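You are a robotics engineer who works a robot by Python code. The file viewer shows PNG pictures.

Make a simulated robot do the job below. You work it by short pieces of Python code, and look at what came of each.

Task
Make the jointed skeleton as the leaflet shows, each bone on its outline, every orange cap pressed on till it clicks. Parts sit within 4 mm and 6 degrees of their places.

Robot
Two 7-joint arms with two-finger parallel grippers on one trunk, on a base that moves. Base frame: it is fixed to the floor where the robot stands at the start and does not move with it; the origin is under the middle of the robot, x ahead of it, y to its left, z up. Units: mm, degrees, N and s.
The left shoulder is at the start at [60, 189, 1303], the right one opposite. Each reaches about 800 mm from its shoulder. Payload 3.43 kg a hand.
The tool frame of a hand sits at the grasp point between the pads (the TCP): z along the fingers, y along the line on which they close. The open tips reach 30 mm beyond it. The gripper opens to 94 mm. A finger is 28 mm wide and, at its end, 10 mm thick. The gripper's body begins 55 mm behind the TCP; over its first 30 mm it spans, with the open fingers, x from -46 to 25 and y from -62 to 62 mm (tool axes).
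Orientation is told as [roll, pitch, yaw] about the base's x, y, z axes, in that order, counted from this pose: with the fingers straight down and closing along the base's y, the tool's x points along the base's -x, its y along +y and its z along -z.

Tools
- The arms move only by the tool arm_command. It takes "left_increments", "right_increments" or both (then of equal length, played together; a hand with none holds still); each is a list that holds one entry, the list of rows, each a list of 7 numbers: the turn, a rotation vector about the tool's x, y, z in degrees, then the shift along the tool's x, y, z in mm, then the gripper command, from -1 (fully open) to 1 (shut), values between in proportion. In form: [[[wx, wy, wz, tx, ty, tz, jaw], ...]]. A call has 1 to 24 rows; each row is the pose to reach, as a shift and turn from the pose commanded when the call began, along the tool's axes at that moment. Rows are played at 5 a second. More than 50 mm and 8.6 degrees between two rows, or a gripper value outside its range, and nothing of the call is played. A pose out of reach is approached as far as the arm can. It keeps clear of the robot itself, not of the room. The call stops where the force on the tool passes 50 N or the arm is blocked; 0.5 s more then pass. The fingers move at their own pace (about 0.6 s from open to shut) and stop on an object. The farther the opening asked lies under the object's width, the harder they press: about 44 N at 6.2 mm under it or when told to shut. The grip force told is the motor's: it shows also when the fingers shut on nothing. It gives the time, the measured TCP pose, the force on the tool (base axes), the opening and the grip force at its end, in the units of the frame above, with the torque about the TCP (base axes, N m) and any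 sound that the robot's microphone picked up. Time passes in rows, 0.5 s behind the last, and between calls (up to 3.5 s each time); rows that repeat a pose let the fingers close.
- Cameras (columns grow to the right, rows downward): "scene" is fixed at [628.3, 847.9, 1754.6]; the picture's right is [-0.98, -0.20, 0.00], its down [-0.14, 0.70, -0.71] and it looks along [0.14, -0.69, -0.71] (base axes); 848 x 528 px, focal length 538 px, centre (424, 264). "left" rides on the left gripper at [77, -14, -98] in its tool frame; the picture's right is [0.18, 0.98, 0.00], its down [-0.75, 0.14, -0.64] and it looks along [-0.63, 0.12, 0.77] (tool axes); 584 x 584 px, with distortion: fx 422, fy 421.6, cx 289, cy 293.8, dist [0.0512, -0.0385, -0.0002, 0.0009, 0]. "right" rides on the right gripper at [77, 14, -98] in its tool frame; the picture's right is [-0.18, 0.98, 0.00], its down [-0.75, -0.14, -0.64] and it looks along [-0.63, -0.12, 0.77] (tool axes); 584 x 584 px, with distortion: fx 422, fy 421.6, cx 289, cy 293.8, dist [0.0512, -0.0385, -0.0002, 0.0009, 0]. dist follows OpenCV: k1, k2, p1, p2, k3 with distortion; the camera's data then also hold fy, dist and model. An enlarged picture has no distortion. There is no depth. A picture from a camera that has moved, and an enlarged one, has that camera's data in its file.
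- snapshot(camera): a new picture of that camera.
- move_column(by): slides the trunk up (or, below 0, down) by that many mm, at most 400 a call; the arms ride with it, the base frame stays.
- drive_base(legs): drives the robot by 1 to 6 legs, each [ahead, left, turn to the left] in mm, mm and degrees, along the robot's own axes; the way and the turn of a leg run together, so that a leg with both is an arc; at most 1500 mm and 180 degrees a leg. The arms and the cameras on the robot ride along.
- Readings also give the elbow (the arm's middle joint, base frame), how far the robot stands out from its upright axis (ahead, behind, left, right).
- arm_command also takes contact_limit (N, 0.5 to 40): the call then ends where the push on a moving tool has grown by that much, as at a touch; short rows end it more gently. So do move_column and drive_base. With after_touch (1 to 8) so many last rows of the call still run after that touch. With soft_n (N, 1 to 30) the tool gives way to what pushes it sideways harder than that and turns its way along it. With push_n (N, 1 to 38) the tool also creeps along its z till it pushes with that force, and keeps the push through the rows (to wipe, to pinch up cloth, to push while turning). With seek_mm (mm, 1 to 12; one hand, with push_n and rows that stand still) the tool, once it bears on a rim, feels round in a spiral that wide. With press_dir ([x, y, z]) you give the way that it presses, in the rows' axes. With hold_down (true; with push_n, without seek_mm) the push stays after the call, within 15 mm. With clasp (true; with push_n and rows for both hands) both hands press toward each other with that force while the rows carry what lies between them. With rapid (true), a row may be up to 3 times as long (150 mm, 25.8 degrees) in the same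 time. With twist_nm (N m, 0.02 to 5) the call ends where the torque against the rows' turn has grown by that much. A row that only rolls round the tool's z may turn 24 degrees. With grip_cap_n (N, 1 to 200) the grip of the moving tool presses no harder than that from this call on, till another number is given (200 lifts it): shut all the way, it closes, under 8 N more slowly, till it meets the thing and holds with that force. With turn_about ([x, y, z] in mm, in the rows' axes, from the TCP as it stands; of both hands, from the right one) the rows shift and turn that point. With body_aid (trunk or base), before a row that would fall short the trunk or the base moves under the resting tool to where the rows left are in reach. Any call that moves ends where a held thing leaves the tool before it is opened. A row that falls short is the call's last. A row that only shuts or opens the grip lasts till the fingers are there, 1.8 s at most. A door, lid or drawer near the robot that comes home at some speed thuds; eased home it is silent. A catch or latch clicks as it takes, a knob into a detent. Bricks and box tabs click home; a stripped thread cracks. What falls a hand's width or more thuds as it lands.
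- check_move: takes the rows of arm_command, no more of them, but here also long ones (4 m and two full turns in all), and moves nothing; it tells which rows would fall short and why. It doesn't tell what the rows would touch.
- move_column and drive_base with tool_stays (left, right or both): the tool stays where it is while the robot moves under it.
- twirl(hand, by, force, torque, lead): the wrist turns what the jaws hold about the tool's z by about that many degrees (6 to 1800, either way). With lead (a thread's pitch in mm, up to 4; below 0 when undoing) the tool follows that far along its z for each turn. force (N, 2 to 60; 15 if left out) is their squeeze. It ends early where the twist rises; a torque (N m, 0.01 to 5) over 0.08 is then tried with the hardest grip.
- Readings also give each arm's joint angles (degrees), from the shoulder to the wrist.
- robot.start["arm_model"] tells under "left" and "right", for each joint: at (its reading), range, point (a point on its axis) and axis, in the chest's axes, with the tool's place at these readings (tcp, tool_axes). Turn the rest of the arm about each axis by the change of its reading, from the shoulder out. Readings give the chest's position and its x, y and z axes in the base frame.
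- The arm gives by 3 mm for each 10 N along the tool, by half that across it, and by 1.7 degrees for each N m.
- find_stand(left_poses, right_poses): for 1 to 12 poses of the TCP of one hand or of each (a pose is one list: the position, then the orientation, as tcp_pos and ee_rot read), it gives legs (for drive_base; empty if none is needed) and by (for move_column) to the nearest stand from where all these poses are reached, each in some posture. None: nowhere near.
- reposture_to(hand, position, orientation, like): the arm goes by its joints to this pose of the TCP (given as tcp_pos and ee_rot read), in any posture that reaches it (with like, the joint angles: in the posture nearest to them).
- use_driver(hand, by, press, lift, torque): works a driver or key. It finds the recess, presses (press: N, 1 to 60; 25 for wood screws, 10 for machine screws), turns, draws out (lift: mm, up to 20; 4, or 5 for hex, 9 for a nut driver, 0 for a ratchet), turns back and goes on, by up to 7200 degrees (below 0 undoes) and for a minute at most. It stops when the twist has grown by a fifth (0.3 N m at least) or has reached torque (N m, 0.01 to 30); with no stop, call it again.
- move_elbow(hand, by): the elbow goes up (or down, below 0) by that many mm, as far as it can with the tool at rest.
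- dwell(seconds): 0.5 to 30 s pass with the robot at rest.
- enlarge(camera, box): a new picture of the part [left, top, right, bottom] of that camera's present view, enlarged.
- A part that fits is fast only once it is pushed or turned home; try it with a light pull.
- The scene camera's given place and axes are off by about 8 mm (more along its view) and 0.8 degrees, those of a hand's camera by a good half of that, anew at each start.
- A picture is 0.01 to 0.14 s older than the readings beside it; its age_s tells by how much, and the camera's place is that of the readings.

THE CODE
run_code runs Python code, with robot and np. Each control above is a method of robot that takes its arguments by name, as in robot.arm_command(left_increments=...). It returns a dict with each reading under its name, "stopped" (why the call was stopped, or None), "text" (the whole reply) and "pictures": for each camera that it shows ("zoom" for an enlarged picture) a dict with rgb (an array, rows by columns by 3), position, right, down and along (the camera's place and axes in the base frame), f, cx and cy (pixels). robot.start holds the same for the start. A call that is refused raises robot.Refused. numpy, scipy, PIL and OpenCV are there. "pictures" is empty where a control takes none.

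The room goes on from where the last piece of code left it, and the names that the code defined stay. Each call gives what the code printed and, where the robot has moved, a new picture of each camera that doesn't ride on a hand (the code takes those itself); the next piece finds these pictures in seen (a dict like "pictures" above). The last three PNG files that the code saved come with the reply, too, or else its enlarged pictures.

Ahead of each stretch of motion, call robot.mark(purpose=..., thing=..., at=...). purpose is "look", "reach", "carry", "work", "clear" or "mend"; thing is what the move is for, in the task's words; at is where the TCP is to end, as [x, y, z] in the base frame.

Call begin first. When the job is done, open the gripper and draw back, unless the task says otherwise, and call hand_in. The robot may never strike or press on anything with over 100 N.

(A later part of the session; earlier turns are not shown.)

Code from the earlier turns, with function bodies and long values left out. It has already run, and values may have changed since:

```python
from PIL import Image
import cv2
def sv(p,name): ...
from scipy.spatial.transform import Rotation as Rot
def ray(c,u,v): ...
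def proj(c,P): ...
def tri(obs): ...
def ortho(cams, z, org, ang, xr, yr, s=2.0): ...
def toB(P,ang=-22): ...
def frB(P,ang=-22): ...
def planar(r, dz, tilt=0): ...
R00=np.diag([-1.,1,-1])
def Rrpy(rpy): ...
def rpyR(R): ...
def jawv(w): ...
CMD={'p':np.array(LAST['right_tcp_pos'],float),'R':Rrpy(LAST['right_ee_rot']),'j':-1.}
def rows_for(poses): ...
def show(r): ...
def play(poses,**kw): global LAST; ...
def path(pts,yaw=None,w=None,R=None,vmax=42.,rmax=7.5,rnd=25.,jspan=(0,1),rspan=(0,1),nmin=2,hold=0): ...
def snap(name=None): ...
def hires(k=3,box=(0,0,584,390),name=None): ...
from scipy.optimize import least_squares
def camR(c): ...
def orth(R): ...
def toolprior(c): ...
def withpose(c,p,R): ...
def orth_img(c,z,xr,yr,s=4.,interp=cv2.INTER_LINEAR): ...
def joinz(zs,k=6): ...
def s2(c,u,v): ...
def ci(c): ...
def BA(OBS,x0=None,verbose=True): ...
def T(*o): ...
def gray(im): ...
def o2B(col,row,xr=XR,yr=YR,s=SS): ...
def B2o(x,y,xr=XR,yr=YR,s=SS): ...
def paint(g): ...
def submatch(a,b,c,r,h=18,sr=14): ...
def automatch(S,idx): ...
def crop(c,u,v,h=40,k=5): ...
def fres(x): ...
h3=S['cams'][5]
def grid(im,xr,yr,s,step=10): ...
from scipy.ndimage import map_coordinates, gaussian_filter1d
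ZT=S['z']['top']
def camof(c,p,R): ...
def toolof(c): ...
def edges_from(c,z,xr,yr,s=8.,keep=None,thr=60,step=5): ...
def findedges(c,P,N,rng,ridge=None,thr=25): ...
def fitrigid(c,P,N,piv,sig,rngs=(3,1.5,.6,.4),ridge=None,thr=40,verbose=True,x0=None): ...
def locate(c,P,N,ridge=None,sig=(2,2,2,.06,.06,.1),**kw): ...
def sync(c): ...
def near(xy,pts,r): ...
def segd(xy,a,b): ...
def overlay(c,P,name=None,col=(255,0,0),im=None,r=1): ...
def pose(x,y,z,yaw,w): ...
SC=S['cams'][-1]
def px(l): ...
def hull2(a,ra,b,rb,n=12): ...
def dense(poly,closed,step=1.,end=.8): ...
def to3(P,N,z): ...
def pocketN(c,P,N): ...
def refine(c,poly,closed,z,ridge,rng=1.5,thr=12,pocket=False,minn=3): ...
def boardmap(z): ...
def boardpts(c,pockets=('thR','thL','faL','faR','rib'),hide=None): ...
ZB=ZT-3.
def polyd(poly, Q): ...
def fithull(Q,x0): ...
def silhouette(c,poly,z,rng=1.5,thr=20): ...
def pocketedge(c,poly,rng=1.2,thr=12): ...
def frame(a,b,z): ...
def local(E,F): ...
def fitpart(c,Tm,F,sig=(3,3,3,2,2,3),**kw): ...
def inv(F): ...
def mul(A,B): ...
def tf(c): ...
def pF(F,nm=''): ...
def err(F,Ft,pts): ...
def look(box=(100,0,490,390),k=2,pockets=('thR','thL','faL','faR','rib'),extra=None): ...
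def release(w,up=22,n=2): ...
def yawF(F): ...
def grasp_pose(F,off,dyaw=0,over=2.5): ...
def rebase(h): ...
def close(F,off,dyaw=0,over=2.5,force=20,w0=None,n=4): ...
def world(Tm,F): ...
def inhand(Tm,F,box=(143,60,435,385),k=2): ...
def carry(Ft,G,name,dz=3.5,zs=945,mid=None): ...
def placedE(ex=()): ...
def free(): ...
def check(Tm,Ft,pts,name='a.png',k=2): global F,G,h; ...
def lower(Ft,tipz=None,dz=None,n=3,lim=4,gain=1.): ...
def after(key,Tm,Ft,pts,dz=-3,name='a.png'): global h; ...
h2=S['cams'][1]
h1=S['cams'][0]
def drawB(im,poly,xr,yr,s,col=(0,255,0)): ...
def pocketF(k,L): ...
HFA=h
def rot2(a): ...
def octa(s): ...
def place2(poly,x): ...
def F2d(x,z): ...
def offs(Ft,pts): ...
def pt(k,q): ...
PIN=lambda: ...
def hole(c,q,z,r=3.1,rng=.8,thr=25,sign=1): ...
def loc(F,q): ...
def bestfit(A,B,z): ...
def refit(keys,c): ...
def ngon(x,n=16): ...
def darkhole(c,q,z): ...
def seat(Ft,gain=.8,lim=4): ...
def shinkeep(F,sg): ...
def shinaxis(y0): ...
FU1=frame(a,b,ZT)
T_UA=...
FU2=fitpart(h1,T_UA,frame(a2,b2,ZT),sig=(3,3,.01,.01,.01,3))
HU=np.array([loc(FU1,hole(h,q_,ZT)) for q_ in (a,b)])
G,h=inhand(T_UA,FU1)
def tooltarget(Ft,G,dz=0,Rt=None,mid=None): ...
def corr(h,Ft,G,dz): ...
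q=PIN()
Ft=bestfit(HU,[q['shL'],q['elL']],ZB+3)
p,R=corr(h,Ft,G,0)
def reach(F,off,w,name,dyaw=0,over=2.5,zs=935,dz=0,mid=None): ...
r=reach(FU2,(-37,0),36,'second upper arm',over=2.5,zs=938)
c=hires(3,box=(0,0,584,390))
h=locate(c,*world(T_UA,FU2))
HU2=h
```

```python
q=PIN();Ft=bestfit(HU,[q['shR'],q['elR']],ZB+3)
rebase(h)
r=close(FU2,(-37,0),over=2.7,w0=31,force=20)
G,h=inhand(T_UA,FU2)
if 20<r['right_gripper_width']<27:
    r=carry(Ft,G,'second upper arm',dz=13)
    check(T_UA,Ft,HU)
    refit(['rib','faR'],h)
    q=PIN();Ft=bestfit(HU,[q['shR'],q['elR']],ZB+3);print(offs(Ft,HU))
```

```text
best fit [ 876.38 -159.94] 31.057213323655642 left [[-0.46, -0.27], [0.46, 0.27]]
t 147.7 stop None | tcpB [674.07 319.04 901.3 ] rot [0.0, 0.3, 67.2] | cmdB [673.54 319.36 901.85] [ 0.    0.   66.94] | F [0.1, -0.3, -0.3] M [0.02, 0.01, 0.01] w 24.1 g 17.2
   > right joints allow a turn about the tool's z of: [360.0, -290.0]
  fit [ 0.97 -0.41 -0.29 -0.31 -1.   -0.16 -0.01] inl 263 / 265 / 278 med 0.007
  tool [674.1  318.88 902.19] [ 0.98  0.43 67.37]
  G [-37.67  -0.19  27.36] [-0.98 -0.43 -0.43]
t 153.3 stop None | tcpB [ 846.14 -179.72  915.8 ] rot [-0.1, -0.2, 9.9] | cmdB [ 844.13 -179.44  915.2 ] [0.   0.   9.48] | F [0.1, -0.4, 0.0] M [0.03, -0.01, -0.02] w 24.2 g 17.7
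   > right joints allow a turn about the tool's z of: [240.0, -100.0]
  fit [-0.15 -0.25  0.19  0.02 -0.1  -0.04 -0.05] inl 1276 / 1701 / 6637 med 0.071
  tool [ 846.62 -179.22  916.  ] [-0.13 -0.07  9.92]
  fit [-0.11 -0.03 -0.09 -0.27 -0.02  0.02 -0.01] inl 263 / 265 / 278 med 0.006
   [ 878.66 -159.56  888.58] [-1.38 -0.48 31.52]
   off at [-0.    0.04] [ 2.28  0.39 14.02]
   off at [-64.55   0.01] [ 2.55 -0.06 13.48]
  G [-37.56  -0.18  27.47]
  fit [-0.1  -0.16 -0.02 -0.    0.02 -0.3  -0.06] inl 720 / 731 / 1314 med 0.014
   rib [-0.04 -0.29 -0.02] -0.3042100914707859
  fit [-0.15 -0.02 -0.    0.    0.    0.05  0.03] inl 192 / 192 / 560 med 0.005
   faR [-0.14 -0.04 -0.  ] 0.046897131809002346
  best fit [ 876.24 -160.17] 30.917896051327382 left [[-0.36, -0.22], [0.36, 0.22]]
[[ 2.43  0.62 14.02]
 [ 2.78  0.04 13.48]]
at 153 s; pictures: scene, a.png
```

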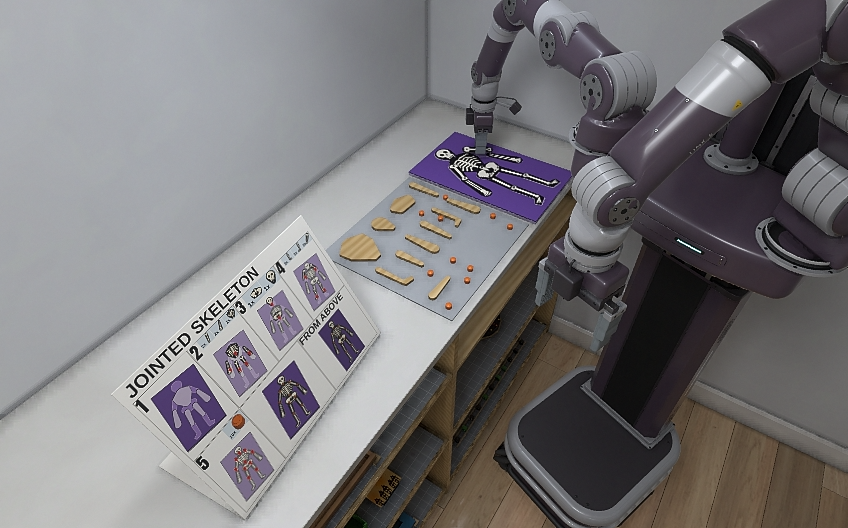

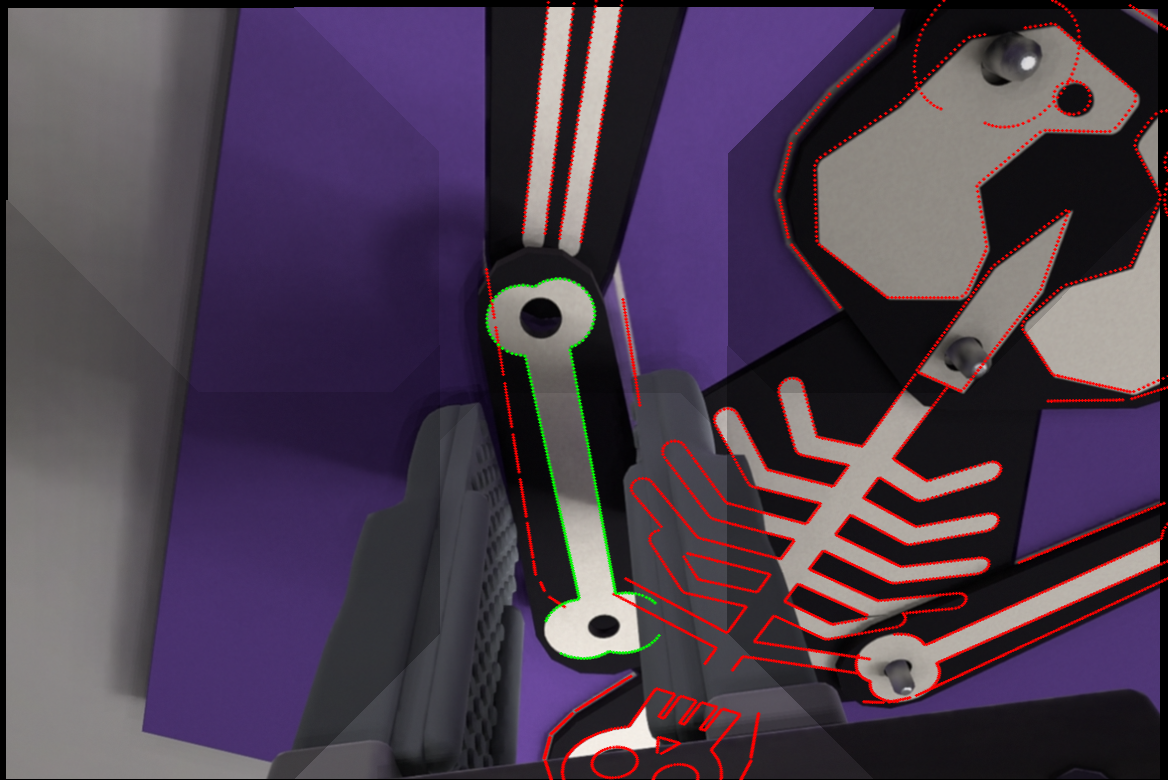

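```python
r=lower(Ft,dz=10.8,gain=.9,n=2)
check(T_UA,Ft,HU)
if np.linalg.norm(offs(Ft,HU)[:,:2],axis=1).max()<1.0:
    r=lower(Ft,tipz=ZB+.7,gain=.6,n=5)
    check(T_UA,Ft,HU)
```

```text
t 154.2 stop None | tcpB [ 843.97 -181.56  913.8 ] rot [-0.1, 0.0, 9.0] | cmdB [ 844.23 -179.45  913.09] [0.   0.   9.32] | F [0.3, -1.1, -0.8] M [0.01, 0.0, 0.01] w 24.2 g 16.8
   > right joints allow a turn about the tool's z of: [240.0, -100.0]
  fit [-0.53 -1.15  0.56 -0.01 -0.   -0.02 -0.05] inl 1328 / 1647 / 6637 med 0.038
  tool [ 844.27 -179.53  912.69] [-0.08 -0.    9.02]
  fit [-0.    0.    0.   -0.01 -0.    0.   -0.01] inl 263 / 265 / 278 med 0.006
   [ 876.58 -160.36  885.22] [-1.34 -0.41 30.61]
   off at [-0.    0.04] [ 0.34 -0.19 10.67]
   off at [-64.55   0.01] [ 0.17  0.11 10.2 ]
  G [-37.56  -0.18  27.47]
t 155.5 stop None | tcpB [ 841.83 -179.73  902.7 ] rot [0.0, 0.0, 9.4] | cmdB [ 844.11 -179.5   902.25] [0.   0.   9.32] | F [-0.5, 0.0, 0.8] M [-0.03, 0.01, 0.03] w 24.2 g 16.9
   > right joints allow a turn about the tool's z of: [240.0, -100.0]
  fit [-1.11  0.4  -0.07  0.01  0.02 -0.07 -0.05] inl 1198 / 1507 / 6637 med 0.038
  tool [ 843.67 -179.49  902.61] [-0.04 -0.01  9.48]
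  fit [ 0.    0.   -0.01  0.02 -0.01  0.01 -0.01] inl 262 / 265 / 278 med 0.006
   [ 875.82 -160.04  875.15] [-1.29 -0.43 31.09]
   off at [-0.    0.04] [-0.42  0.14  0.59]
   off at [-64.55   0.01] [-0.32 -0.03  0.11]
  G [-37.56  -0.18  27.47]
at 156 s; pictures: scene, a.png
```

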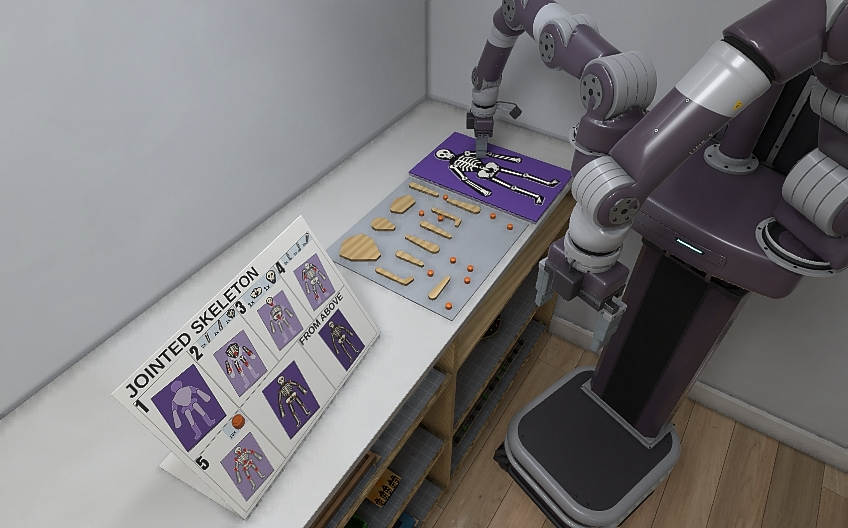

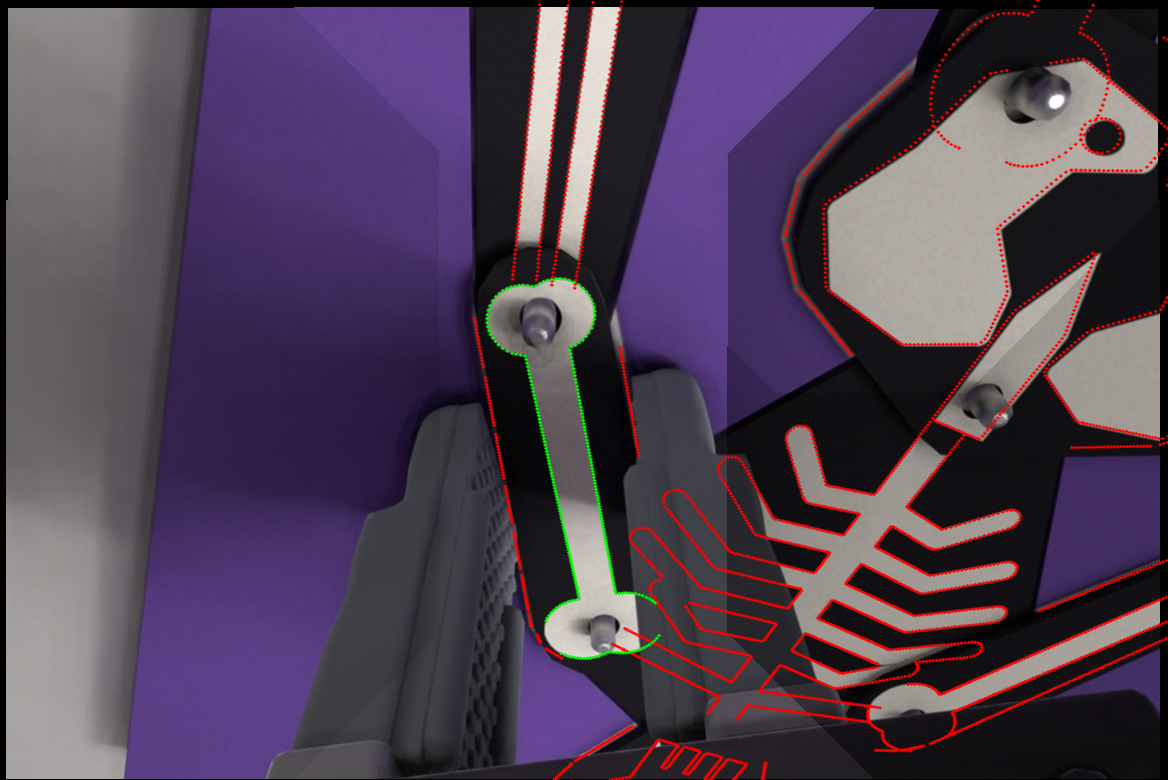

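```python
robot.mark(purpose='clear',thing='second upper arm',at=list(CMD['p']+[0,0,28]))
r=release(34,28,2)
after('uaR',T_UA,Ft,HU,dz=0,name='b.png')
HUR=h
def scenehi(boxes=([330,205,471,293],[380,170,521,258],[365,235,506,323],[400,125,541,213],[445,145,586,233],[400,190,541,278])):
    c=joinz([robot.enlarge(camera='scene',box=b)['pictures']['zoom'] for b in boxes]);return withpose(c,SC['position'],camR(SC))
S2=scenehi()
xr,yr=(590,980),(-10,400)
Image.fromarray(grid(orth_img(S2,ZT-2,xr,yr,3,cv2.INTER_CUBIC)[0],xr,yr,3,20)).save('a.png')
r_=robot.enlarge(camera='scene',box=[415,185,470,225]); sv(r_['pictures']['zoom'],'c.png')
```

```text
t 157.0 stop None | tcpB [ 843.63 -180.19  930.1 ] rot [0.0, 0.0, 9.4] | cmdB [ 844.11 -179.5   930.25] [0.   0.   9.32] | F [0.2, -0.6, 0.6] M [-0.04, -0.02, 0.01] w 33.9 g 0.1
   > right joints allow a turn about the tool's z of: [240.0, -100.0]
  fit [-0.48 -0.62 -0.06 -0.07 -0.09  0.08 -0.06] inl 1438 / 1898 / 6637 med 0.062
  tool [ 844.19 -179.55  930.4 ] [0.06 0.07 9.38]
  fit [-0.34 -0.08 -0.37 -0.05 -0.03  0.14 -0.02] inl 278 / 278 / 278 med 0.006
   [ 875.91 -160.31  874.2 ] [-0.05 -0.02 31.06]
   off at [-0.    0.04] [-0.33 -0.13 -0.35]
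   off at [-64.55   0.01] [-0.25 -0.27 -0.38]
at 157 s; pictures: scene, b.png, a.png, c.png
```

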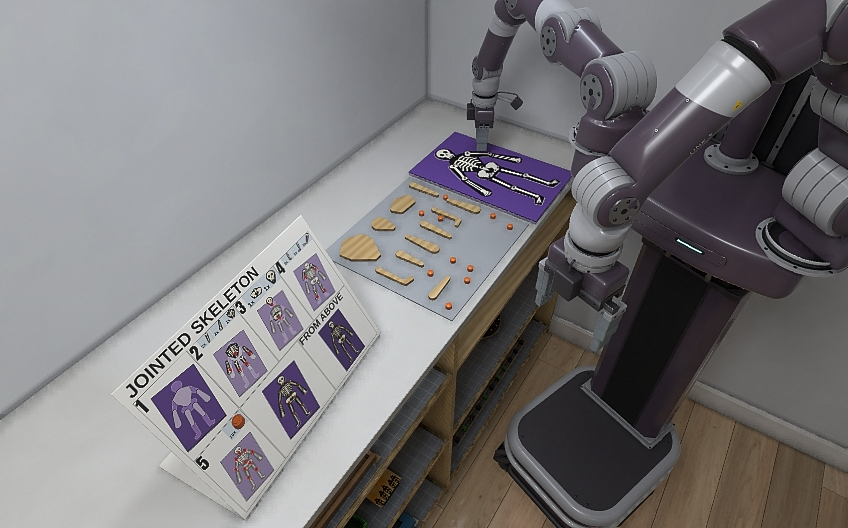

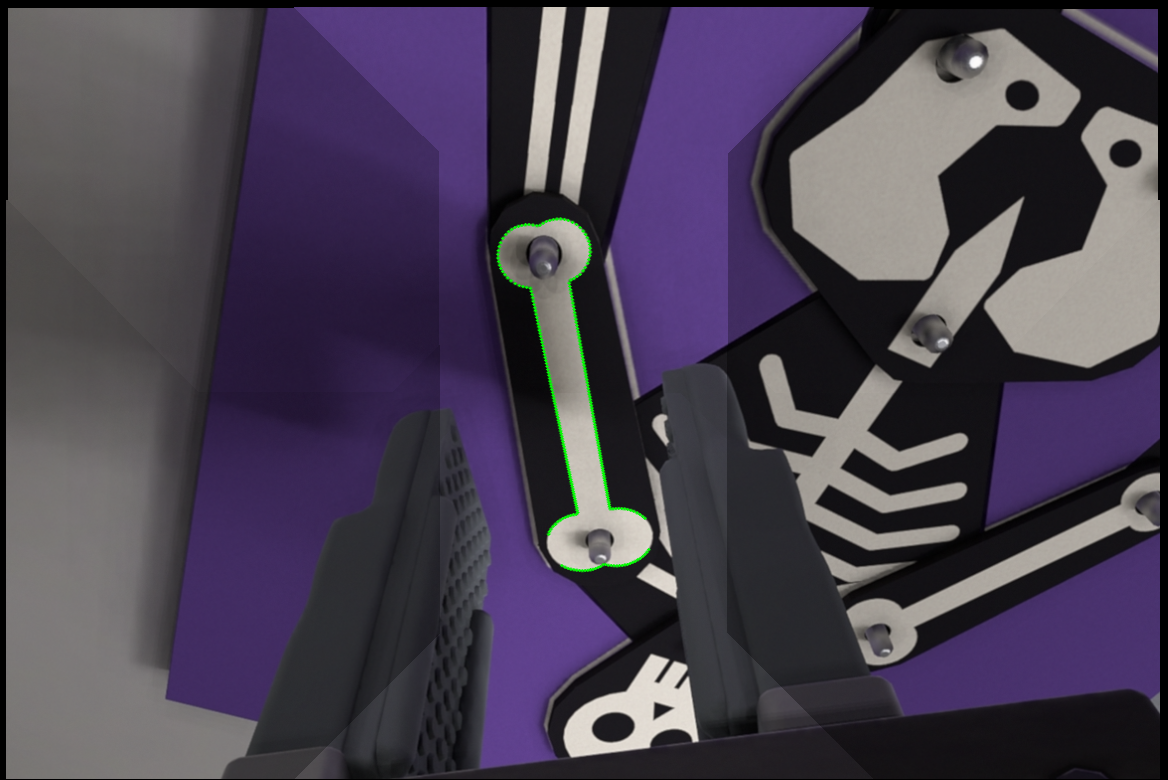

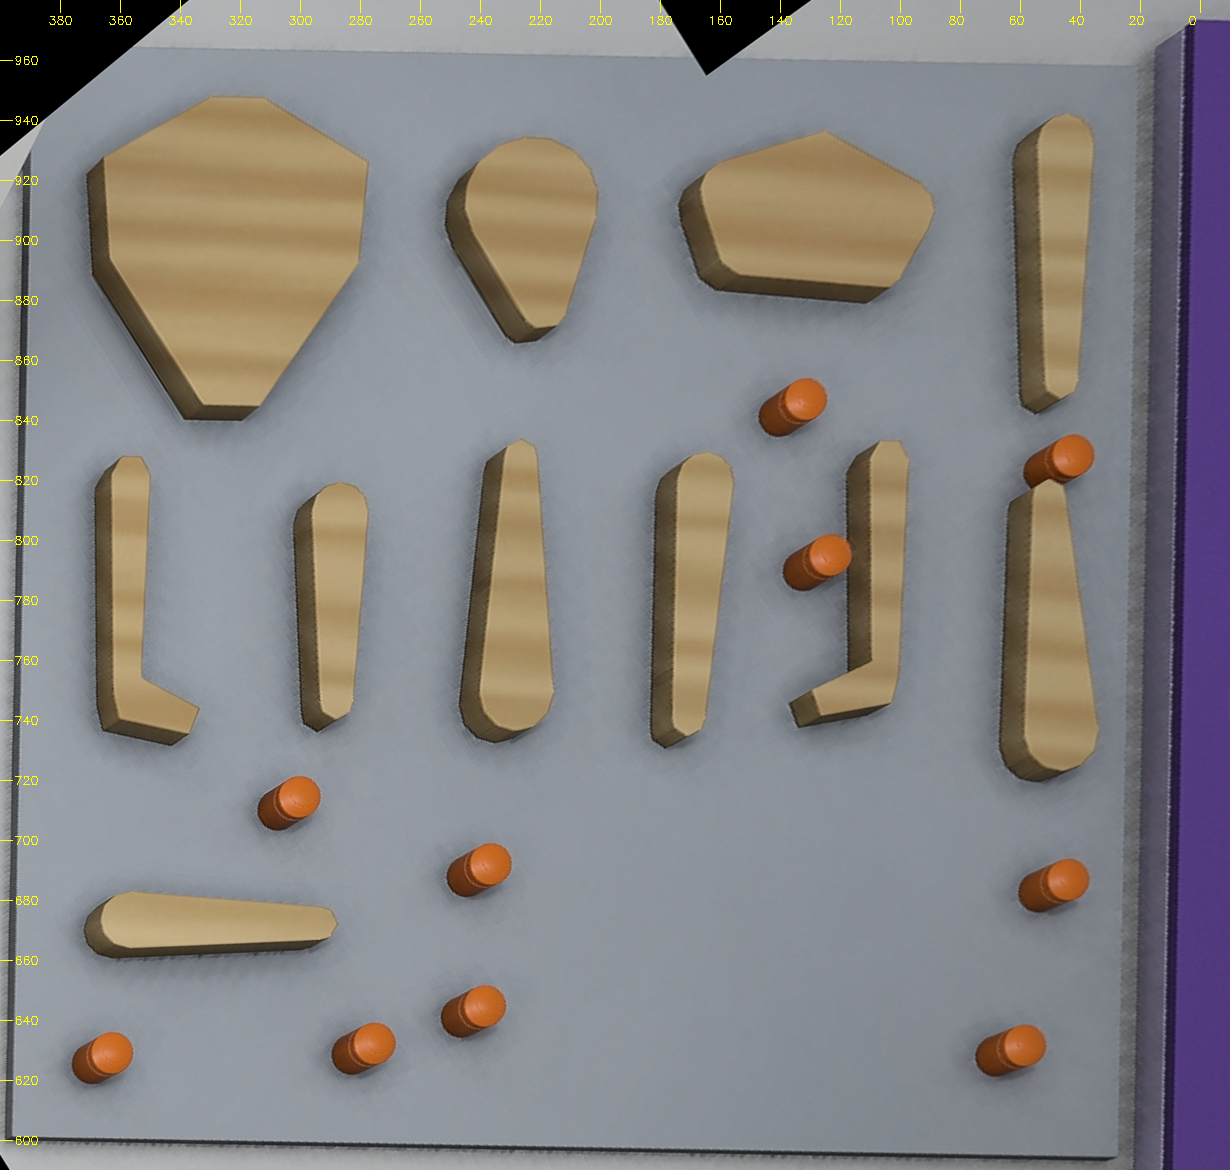

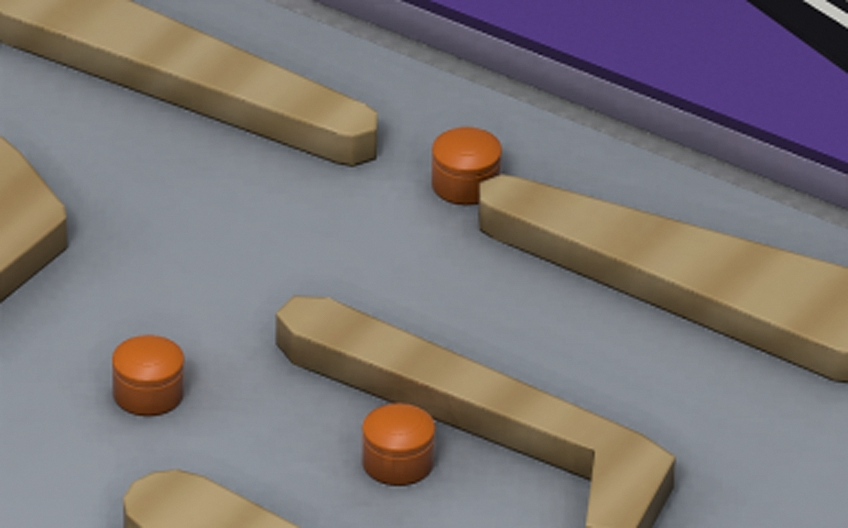

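```python
ZM=ZT-11.2
def orange(c):
    if '_o' not in c:
        im=c['rgb'].astype(np.float32);c['_o']=cv2.GaussianBlur(np.clip((im[...,0]-1.25*im[...,1]-.1*im[...,2])/(im[...,0]+12)*3,0,1),(0,0),.8)
    return c['_o']
CAPD=np.array([7.,9.3,10.8])
def capsil(c,p,d=None,R=np.eye(3)):
    d=CAPD if d is None else d;t=np.radians(np.arange(0,360,5));u=np.c_[np.cos(t),np.sin(t),0*t]
    prof=[(d[0],0),(d[0],d[1])]+[(d[0]*f,d[1]+(d[2]-d[1])*(1-f*f)) for f in (.8,.55,.3)]
    P=np.concatenate([u*r+[0,0,z] for r,z in prof])@R.T+p
    uv=proj(c,P);from scipy.spatial import ConvexHull;return uv[ConvexHull(uv).vertices]
def capedge(c,p,rng=2.,R=np.eye(3)):
    o=orange(c);sc=c['f']/((p-c['position'])@np.array(c['along']));P,N,_=dense(capsil(c,p,R=R),True,max(1.5,.3*sc),0.2)
    t=np.arange(-rng*sc,rng*sc,.25);Q=P[:,None]+t[None,:,None]*N[:,None];pr=map_coordinates(o,[Q[...,1],Q[...,0]],order=1,mode='nearest')
    ins=pr[:,:max(3,len(t)//8)].mean(1);ok=(ins>.4)&(pr[:,-4:].mean(1)<.2)
    b=pr>(ins*.5)[:,None];i=len(t)-1-b[:,::-1].argmax(1)
    return Q[np.arange(len(P)),i][ok],sc
def fitcap(c,p,rngs=(3.5,1.2),verbose=True,R=np.eye(3),free=(0,1)):
    p=np.array(p,float);E_=R[:,list(free)]
    for rg in rngs:
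        Q,sc=capedge(c,p,rg,R)
        if len(Q)<12: print('  no cap at',toB(p));return None
        s=least_squares(lambda x:polyd(capsil(c,p+E_@x,R=R),Q)/sc,np.zeros(len(free)),loss='cauchy',f_scale=.1*rg);p=p+E_@s.x
    if verbose: print('  cap',toB(p),len(Q),'med %.3f'%np.median(np.abs(s.fun)))
    return p
C0=[(713.5,302),(691.5,238.5),(643.5,240),(631,276.5),(628,364),(630.5,60),(686,46),(794.5,125),(846.5,133),(827.6,44.4)]
CAPS=[fitcap(S2,frB((x,y,ZM))) for x,y in C0]
views=[(0,HU2),(3,HU2),(0,h1),(3,h1),(1,h1),(1,h2),(0,h2),(7,h2),(8,h2),(0,S2),(3,S2),(1,S2),(8,S2),(8,h3),(7,HFA)]
for it in range(2):
    ed=[capedge(c,CAPS[i],1.2) for i,c in views];ids=sorted({i for i,c in views})
    def f(x):
        return np.concatenate([polyd(capsil(c,CAPS[i]+np.r_[x[4+2*ids.index(i):6+2*ids.index(i)],x[3]],x[:3]),Q)/sc for (i,c),(Q,sc) in zip(views,ed)])
    s=least_squares(f,np.r_[CAPD,0,np.zeros(2*len(ids))],loss='cauchy',f_scale=.1);CAPD=s.x[:3];ZM+=s.x[3];print(s.x,np.median(np.abs(s.fun)))
    CAPS=[fitcap(S2,p+[0,0,s.x[3]],verbose=it==1) for p in CAPS]
print(ZM,ZT-ZM)
im=HU2['rgb'].copy()
for i in (0,3): cv2.polylines(im,[np.round(capsil(HU2,fitcap(HU2,CAPS[i]))*8).astype(np.int32)],True,(0,255,0),1,cv2.LINE_AA,3)
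Image.fromarray(np.hstack([im[470:710,340:580],im[70:310,1070:1310]])).resize((1440,720),Image.BICUBIC).save('a.png')
```

```text
cap [714.45 299.48 863.35] 155 med 0.347
  cap [691.91 235.85 863.35] 160 med 0.392
  cap [645.64 238.35 863.35] 166 med 0.415
  cap [633.16 275.34 863.35] 166 med 0.445
  cap [629.08 362.03 863.35] 166 med 0.386
  cap [632.54  58.09 863.35] 166 med 0.456
  cap [687.83  43.6  863.35] 166 med 0.416
  cap [794.99 122.53 863.35] 166 med 0.271
  cap [847.23 130.42 863.35] 166 med 0.499
  cap [828.3   41.34 863.35] 132 med 0.352
[ 6.84  8.34 11.5   0.74  0.41  0.64  0.52  0.48 -0.61  0.25  0.4   0.62  0.22  0.88] 0.06227810619083425
[ 6.78  8.35 11.39 -0.05  0.16 -0.08  0.27 -0.1   0.21 -0.02  0.21  0.14  0.22 -0.08] 0.08187597728158205
  cap [714.54 300.28 864.04] 164 med 0.094
  cap [692.15 236.55 864.04] 164 med 0.101
  cap [644.82 238.51 864.04] 164 med 0.081
  cap [632.35 275.28 864.04] 164 med 0.104
  cap [629.18 362.73 864.04] 164 med 0.071
  cap [631.64  58.46 864.04] 164 med 0.092
  cap [686.85  43.97 864.04] 164 med 0.108
  cap [795.13 123.06 864.04] 164 med 0.101
  cap [847.08 131.4  864.04] 164 med 0.097
  cap [828.21  42.29 864.04] 137 med 0.085
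864.0383959050498 10.515313772201807
  cap [714.7  300.31 864.04] 141 med 0.072
  cap [632.4  275.4  864.04] 153 med 0.126
at 157 s; pictures: a.png
```

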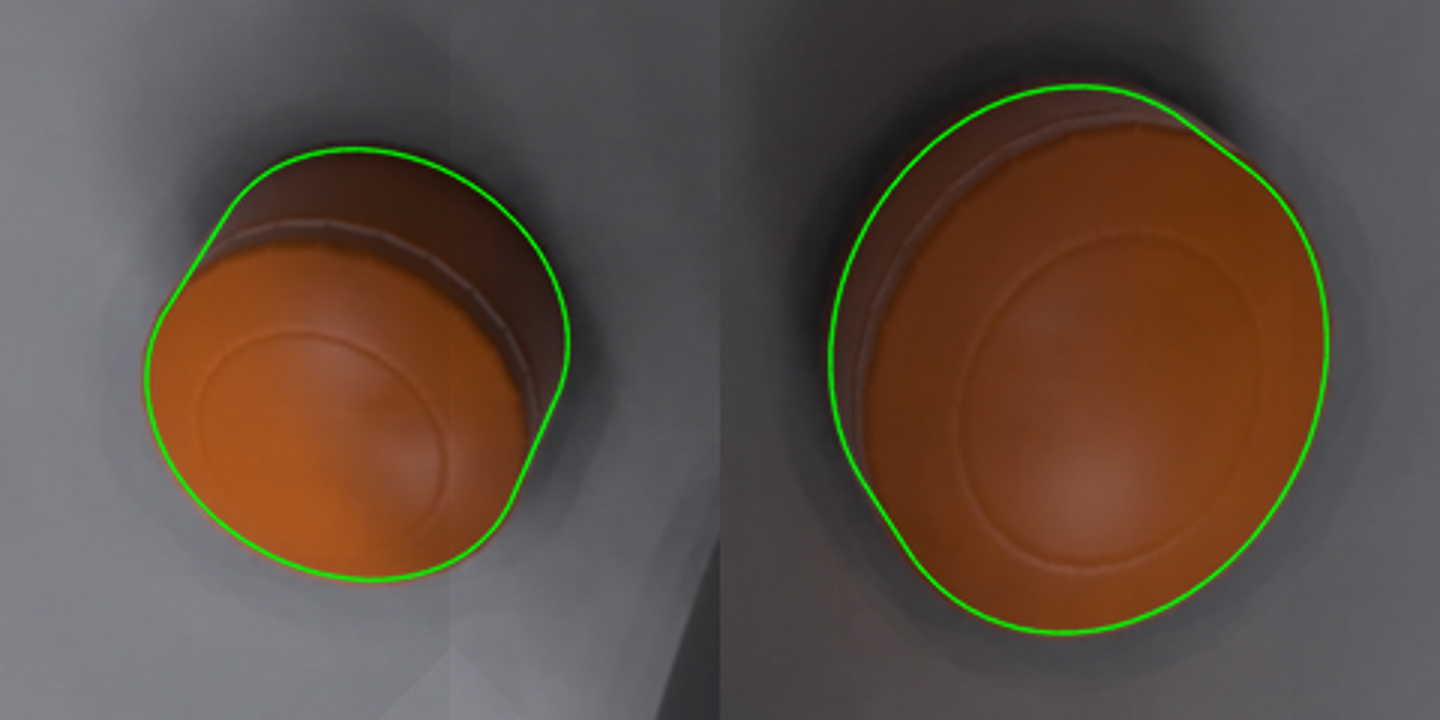

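```python
from scipy.ndimage import distance_transform_edt
xrM,yrM=(590,980),(-20,400)
im=orth_img(S2,ZT-3,xrM,yrM,3)[0].astype(float)
wood=((im[...,0]>135)&(im[...,0]-im[...,2]>35)&(im[...,1]>.68*im[...,0]))
wood=cv2.morphologyEx(wood.astype(np.uint8),cv2.MORPH_OPEN,np.ones((5,5)))>0
board=(im[...,2]-im[...,1]>45)
DT=distance_transform_edt(~(wood|board))/3
def clear(p,yaw,off,w=24,others=()):
    xs,ys=np.meshgrid(np.linspace(-14,14,15),np.r_[np.linspace(7,w/2+11,8),-np.linspace(7,w/2+11,8)]);q=np.c_[xs.ravel()+off,ys.ravel()]@rot2(yaw).T+toB(p)[:2]
    d=map_coordinates(DT,[(xrM[1]-q[:,0])*3,(yrM[1]-q[:,1])*3],order=1,mode='nearest').min()
    for o in others: d=min(d,np.linalg.norm(q-toB(o)[:2],axis=1).min()-7)
    return d
ys_=list(range(-90,91,15));print('        ',ys_)
for i,p in enumerate(CAPS):
    oth=[o for j,o in enumerate(CAPS) if j!=i]
    for off in ((0,) if i<7 else (0,5,-5)): print(i,off,toB(p)[:2].round(),[round(float(clear(p,y,off,others=oth)),1) for y in ys_])
refit(['pv','rib','faR'],HUR)
print({k:v.round(1).tolist() for k,v in PIN().items()})
Image.fromarray((np.clip(DT*20,0,255)).astype(np.uint8)).resize((630,585)).save('a.png')
```

```text
[-90, -75, -60, -45, -30, -15, 0, 15, 30, 45, 60, 75, 90]
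0 0 [715. 300.] [3.8, 3.1, 7.9, 10.0, 13.5, 15.2, 12.8, 8.3, 3.2, 3.7, 6.3, 6.1, 3.8]
1 0 [692. 237.] [17.3, 15.2, 13.4, 15.7, 21.0, 25.2, 26.7, 24.2, 19.1, 14.6, 13.6, 16.2, 17.3]
2 0 [645. 239.] [15.8, 15.2, 13.4, 13.8, 8.4, 5.0, 6.8, 8.8, 8.1, 5.2, 6.2, 11.3, 15.8]
3 0 [632. 275.] [12.6, 15.4, 15.4, 12.7, 8.4, 5.0, 6.8, 8.8, 8.1, 5.2, 6.2, 11.3, 12.6]
4 0 [629. 363.] [12.8, 10.0, 9.8, 13.3, 18.7, 21.9, 21.8, 16.6, 12.2, 9.7, 10.1, 13.0, 12.8]
5 0 [632.  58.] [25.2, 23.2, 24.5, 24.6, 24.2, 25.3, 27.8, 25.0, 24.2, 23.2, 25.1, 27.1, 25.2]
6 0 [687.  44.] [14.5, 13.0, 10.6, 11.3, 10.7, 11.9, 14.3, 11.5, 10.7, 11.5, 10.6, 12.5, 14.5]
7 0 [795. 123.] [0.1, 0.0, 0.0, 0.0, 0.0, 0.0, 0.0, 0.0, 0.0, 0.0, 0.0, 0.0, 0.1]
7 5 [795. 123.] [0.0, 0.0, 0.0, 0.0, 0.0, 0.0, 0.0, 0.0, 0.0, 0.0, 0.0, 0.0, 5.1]
7 -5 [795. 123.] [5.1, 0.0, 0.0, 0.0, 0.0, 0.0, 0.0, 0.0, 0.0, 0.0, 0.0, 0.0, 0.0]
8 0 [847. 131.] [8.4, 3.3, 2.1, 4.9, 5.9, 3.7, 2.0, 5.8, 9.1, 9.6, 7.0, 5.9, 8.4]
8 5 [847. 131.] [3.4, 0.0, 1.8, 4.9, 5.8, 4.4, 5.4, 8.2, 9.1, 9.5, 6.9, 3.1, 5.1]
8 -5 [847. 131.] [5.1, 7.8, 4.4, 4.9, 5.8, 3.8, 0.0, 1.0, 5.7, 8.9, 8.2, 7.7, 3.4]
9 0 [828.  42.] [0.0, 0.0, 0.0, 0.0, 0.4, 0.0, 0.0, 0.0, 0.0, 0.0, 0.0, 0.0, 0.0]
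9 5 [828.  42.] [0.0, 0.0, 0.0, 0.0, 0.0, 0.0, 0.0, 0.0, 0.0, 0.0, 0.0, 0.0, 0.0]
9 -5 [828.  42.] [0.0, 0.0, 0.0, 0.0, 0.0, 0.0, 0.0, 0.0, 0.0, 0.0, 0.0, 0.0, 0.0]
  fit [ 0.37  0.65  0.04  0.01 -0.01 -0.37 -0.03] inl 493 / 496 / 557 med 0.025
   pv [0.1  0.6  0.04] -0.3688805580722878
  fit [-0.05 -0.11 -0.01 -0.    0.01 -0.14 -0.06] inl 565 / 587 / 1314 med 0.013
   rib [-0.01 -0.17 -0.01] -0.13866550352324225
  fit [ 0.08  0.18 -0.    0.    0.   -0.29  0.02] inl 168 / 169 / 560 med 0.006
   faR [ 0.06 -0.05 -0.  ] -0.29407351961152983
{'waist': [807.4, -120.4], 'neck': [897.3, -122.8], 'shL': [878.5, -84.4], 'shR': [876.5, -160.1], 'hipL': [769.9, -95.6], 'hipR': [769.2, -143.4], 'knL': [690.3, -84.0], 'knR': [689.3, -152.8], 'elL': [822.9, -49.7], 'elR': [820.5, -193.6]}
at 157 s; pictures: a.png
```

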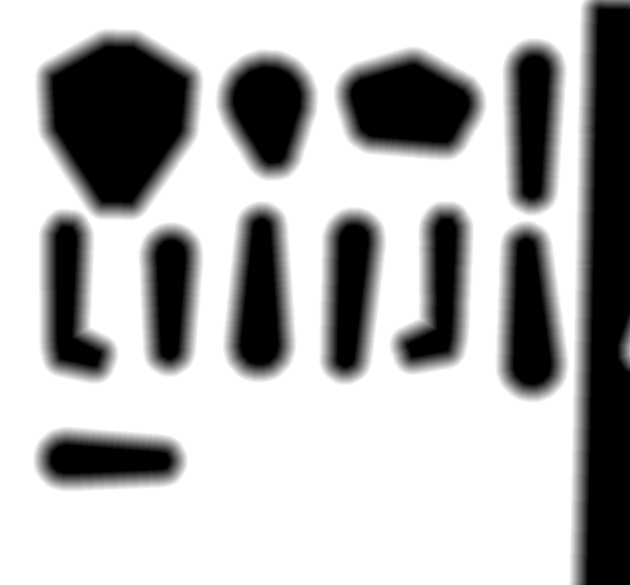

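```python
ZMAT=ZT-11.2;CB=ZM-ZMAT   # the fitted base of a cap lies CB over its true base
def cappose(p,yawB,off=0,offy=0,tip=3.):
    R=Rrpy([0,0,yawB-22]);d=rot2(yawB-22)@[off,offy];return np.array([p[0]+d[0],p[1]+d[1],ZMAT+tip+30]),R
def capreach(i,yawB,name,off=0,offy=0,w=25,dz=0,zs=932):
    p,R=cappose(CAPS[i],yawB,off,offy);robot.mark(purpose='reach',thing=name,at=list(p));L=np.linalg.norm(p[:2]-CMD['p'][:2])+30
    return play(path([np.r_[p[:2],zs],p+[0,0,dz]],R=R,w=w,rnd=20,jspan=(0,.6),rspan=(0,1-24/L),rmax=8.2))
BOXC=(216,160,362,306)
def capsee(i,name='a.png'):
    """finds the cap from the hand camera; the height comes from the tracked pose"""
    c=hires(4,box=BOXC);p,R=toolprior(c);p[2]=.5*p[2]+.5*CMD['p'][2];h=camof(c,p,R);q=fitcap(h,CAPS[i],rngs=(4,1.5,1.))
    im=h['rgb'].copy()
    if q is not None: cv2.polylines(im,[np.round(capsil(h,q)*8).astype(np.int32)],True,(0,255,0),1,cv2.LINE_AA,3);print('  cap in tool',R.T@(q-p),'tool',toB(p))
    Image.fromarray(im).save(name);return h,q
r=capreach(8,32,'first orange cap')
h,q=capsee(8)
```

```text
t 160.5 stop None | tcpB [846.55 130.53 895.1 ] rot [0.0, -0.2, 9.9] | cmdB [847.08 131.4  896.35] [ 0.  0. 10.] | F [-0.7, 0.6, 0.7] M [0.01, 0.0, -0.02] w 24.5 g 0.0
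   > right joints allow a turn about the tool's z of: [200.0, -150.0]
  cap [847.11 131.27 864.04] 171 med 0.086
  cap in tool [-0.6  -0.01 31.63] tool [846.56 130.93 895.67]
at 160 s; pictures: scene, a.png
```

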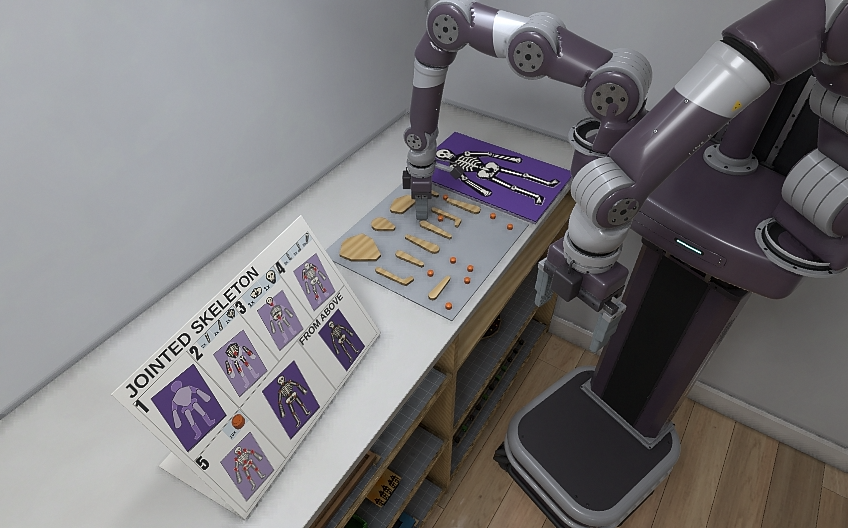

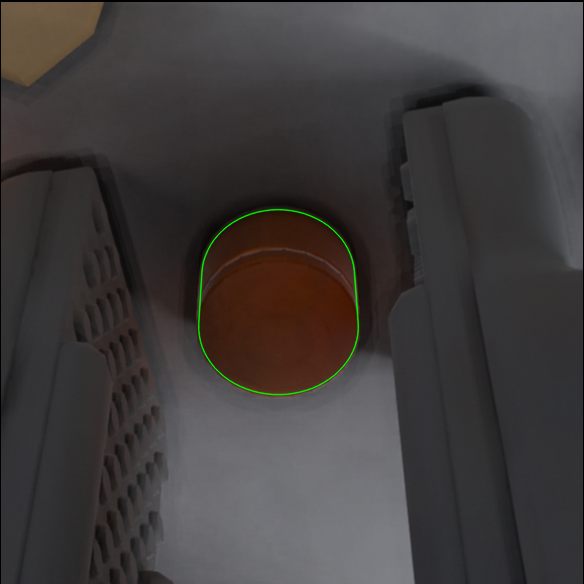

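```python
def capclose(h,q,yawB,off=0,offy=0,force=40):
    global GC
    rebase(h);p,R=cappose(q,yawB,off,offy);R=CMD['R'].copy()
    if np.linalg.norm(p-CMD['p'])<1.5: p=CMD['p'].copy()
    r=play([(p,R,1.)]*4,grip_cap_n=force)
    GC=capinhand(np.array([off,0,p[2]-ZM]));return r
def capinhand(g,c=None,name=None):
    c=hires(4,box=BOXC) if c is None else c;p,R=toolprior(c);h=camof(c,p,R)
    q=fitcap(h,p+R@g,rngs=(2.5,1.),R=R@R00,verbose=False,free=(0,));g=R.T@(q-p);print('  cap in hand',g)
    if name:
        im=h['rgb'].copy();cv2.polylines(im,[np.round(capsil(h,q,R=R@R00)*8).astype(np.int32)],True,(0,255,0),1,cv2.LINE_AA,3);Image.fromarray(im).save(name)
    return g
ZPIN=871.25+9.4;ZUP=874.2
OWN=dict(waist='rib',neck='rib',shL='rib',shR='rib',hipL='thL',hipR='thR',knL='thL',knR='thR',elL='faL',elR='faR')
def captool(pin,R,zbase):
    """tool place that puts the cap's true base at zbase over the pin"""
    return frB([*PIN()[pin],zbase+CB])-R@GC
def capcarry(pin,yawB,name,zs=936):
    R=Rrpy([0,0,yawB-22]);p=captool(pin,R,ZPIN+2.5);robot.mark(purpose='carry',thing=name,at=list(p))
    return play(path([np.r_[CMD['p'][:2],zs-8],np.r_[p[:2],zs],p],R=R,rnd=22,rspan=(.08,.93),rmax=8.2))
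def capcheck(pin,name='a.png',fit=True):
    global h
    h,P=look(box=(0,0,584,390),k=2,pockets=[],extra=placedE())
    if fit: refit([OWN[pin]],h)
    p,R=toolof(h);c=p+R@GC;e=toB(c)-np.r_[PIN()[pin],ZUP+CB];print('  cap off pin',e[:2],'base over plate %.2f'%e[2])
    im=overlay(h,P);overlay(h,np.array([frB([*v,ZPIN]) for v in PIN().values()]),name,(0,255,0),im,2);return e
r=capclose(h,q,32)
if 11<r['right_gripper_width']<15:
    r=capcarry('shR',20,'first orange cap')
    GC=capinhand(GC,name='b.png')
    e=capcheck('shR')
```

```text
t 161.7 stop None | tcpB [845.51 130.43 895.2 ] rot [0.0, -0.1, 9.9] | cmdB [846.56 130.93 895.67] [0.  0.  9.9] | F [0.2, -0.2, -1.1] M [-0.04, 0.03, 0.03] w 12.6 g 43.7
   > right joints allow a turn about the tool's z of: [200.0, -150.0]
  cap in hand [-0.45 -0.   31.63]
t 164.6 stop None | tcpB [ 876.49 -161.95  917.1 ] rot [-0.2, 0.1, -2.0] | cmdB [ 876.05 -160.25  915.47] [ 0.  0. -2.] | F [0.6, 0.7, -0.1] M [0.04, 0.01, 0.01] w 12.6 g 44.2
   > right joints allow a turn about the tool's z of: [220.0, -120.0]
  cap in hand [-0.51 -0.   31.63]
  fit [-0.03 -0.48  0.57 -0.06 -0.    0.26 -0.03] inl 1682 / 1854 / 6915 med 0.020
  tool [ 876.85 -161.36  916.25] [-0.07  0.18 -2.17]
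  fit [ 0.   -0.01 -0.01 -0.    0.01 -0.03 -0.03] inl 1080 / 1090 / 1314 med 0.010
   rib [ 0.01 -0.02 -0.01] -0.02978431652865865
  cap off pin [ 0.79 -1.15] base over plate 9.73
at 165 s; pictures: scene, b.png, a.png
```

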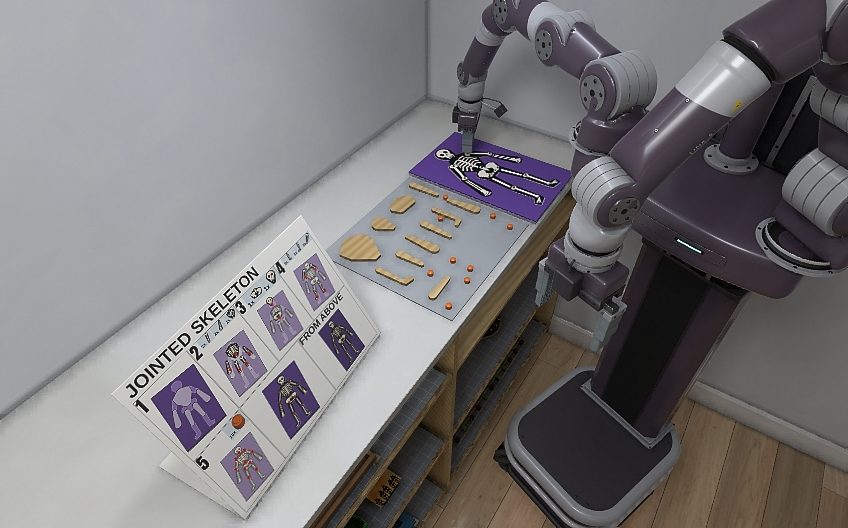

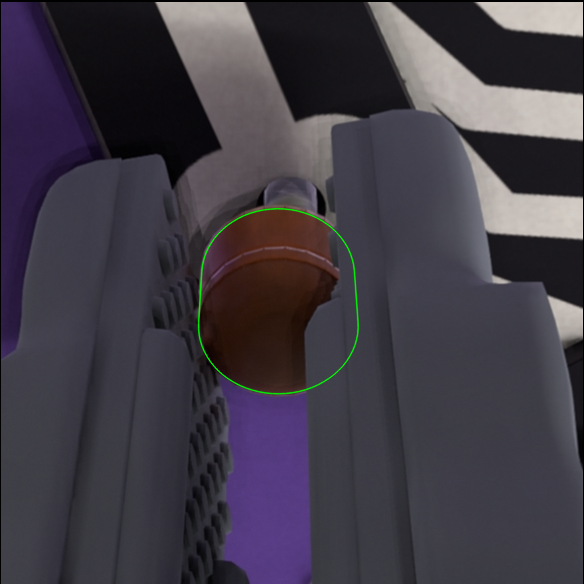

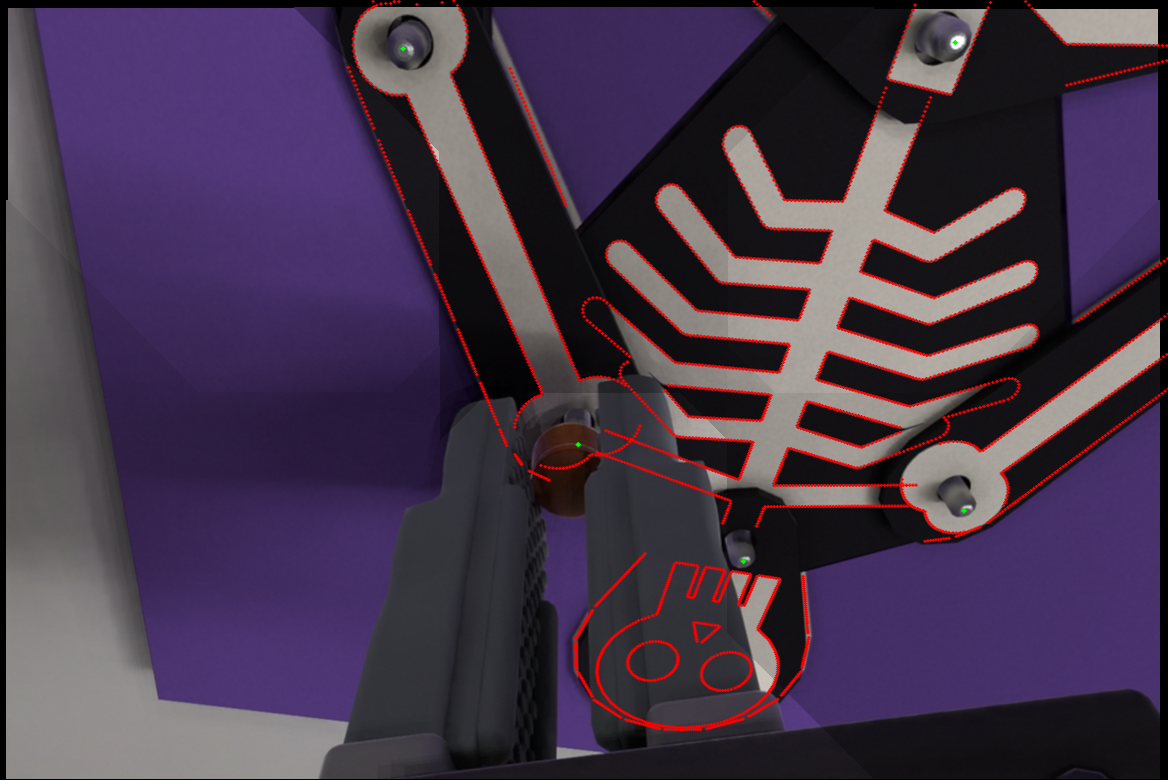

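```python
def capdown(e,gain=.85,lim=4,zs=(7.6,6,4.5,3,1.5,0,-1)):
    rebase(h);p=CMD['p']-np.r_[gain*frB(e[:2]),e[2]];R=CMD['R'].copy()
    return play([(p+[0,0,z],R,1.) for z in zs if z<e[2]],contact_limit=lim)
r=capdown(e)
GC2=capinhand(GC,name='b.png')
e=capcheck('shR',fit=False)
```

```text
t 166.7 stop stopped in row 7 (right hand): the force on the tool changed by as much as was asked; the commanded pose now lies on the row's line, as far along as the tool got | tcpB [ 874.78 -159.84  909.3 ] rot [-0.2, 0.1, -2.0] | cmdB [ 874.78 -159.84  909.3 ] [ 0.    0.   -2.17] | F [0.0, 0.0, 0.8] M [0.02, 0.02, 0.0] w 12.6 g 44.1
   > right joints allow a turn about the tool's z of: [220.0, -120.0]
   > stopped in row 7 (right hand): the force on the tool changed by as much as was asked; the commanded pose now lies on the row's line, as far along as the tool got
  cap in hand [-0.55 -0.   31.63]
  fit [-0.53 -0.17  0.63 -0.18  0.13  0.32 -0.01] inl 1314 / 1801 / 6915 med 0.075
  tool [ 875.36 -159.92  908.33] [ 0.04  0.02 -2.31]
  cap off pin [-0.63  0.37] base over plate 1.81
at 167 s; pictures: scene, b.png, a.png
```

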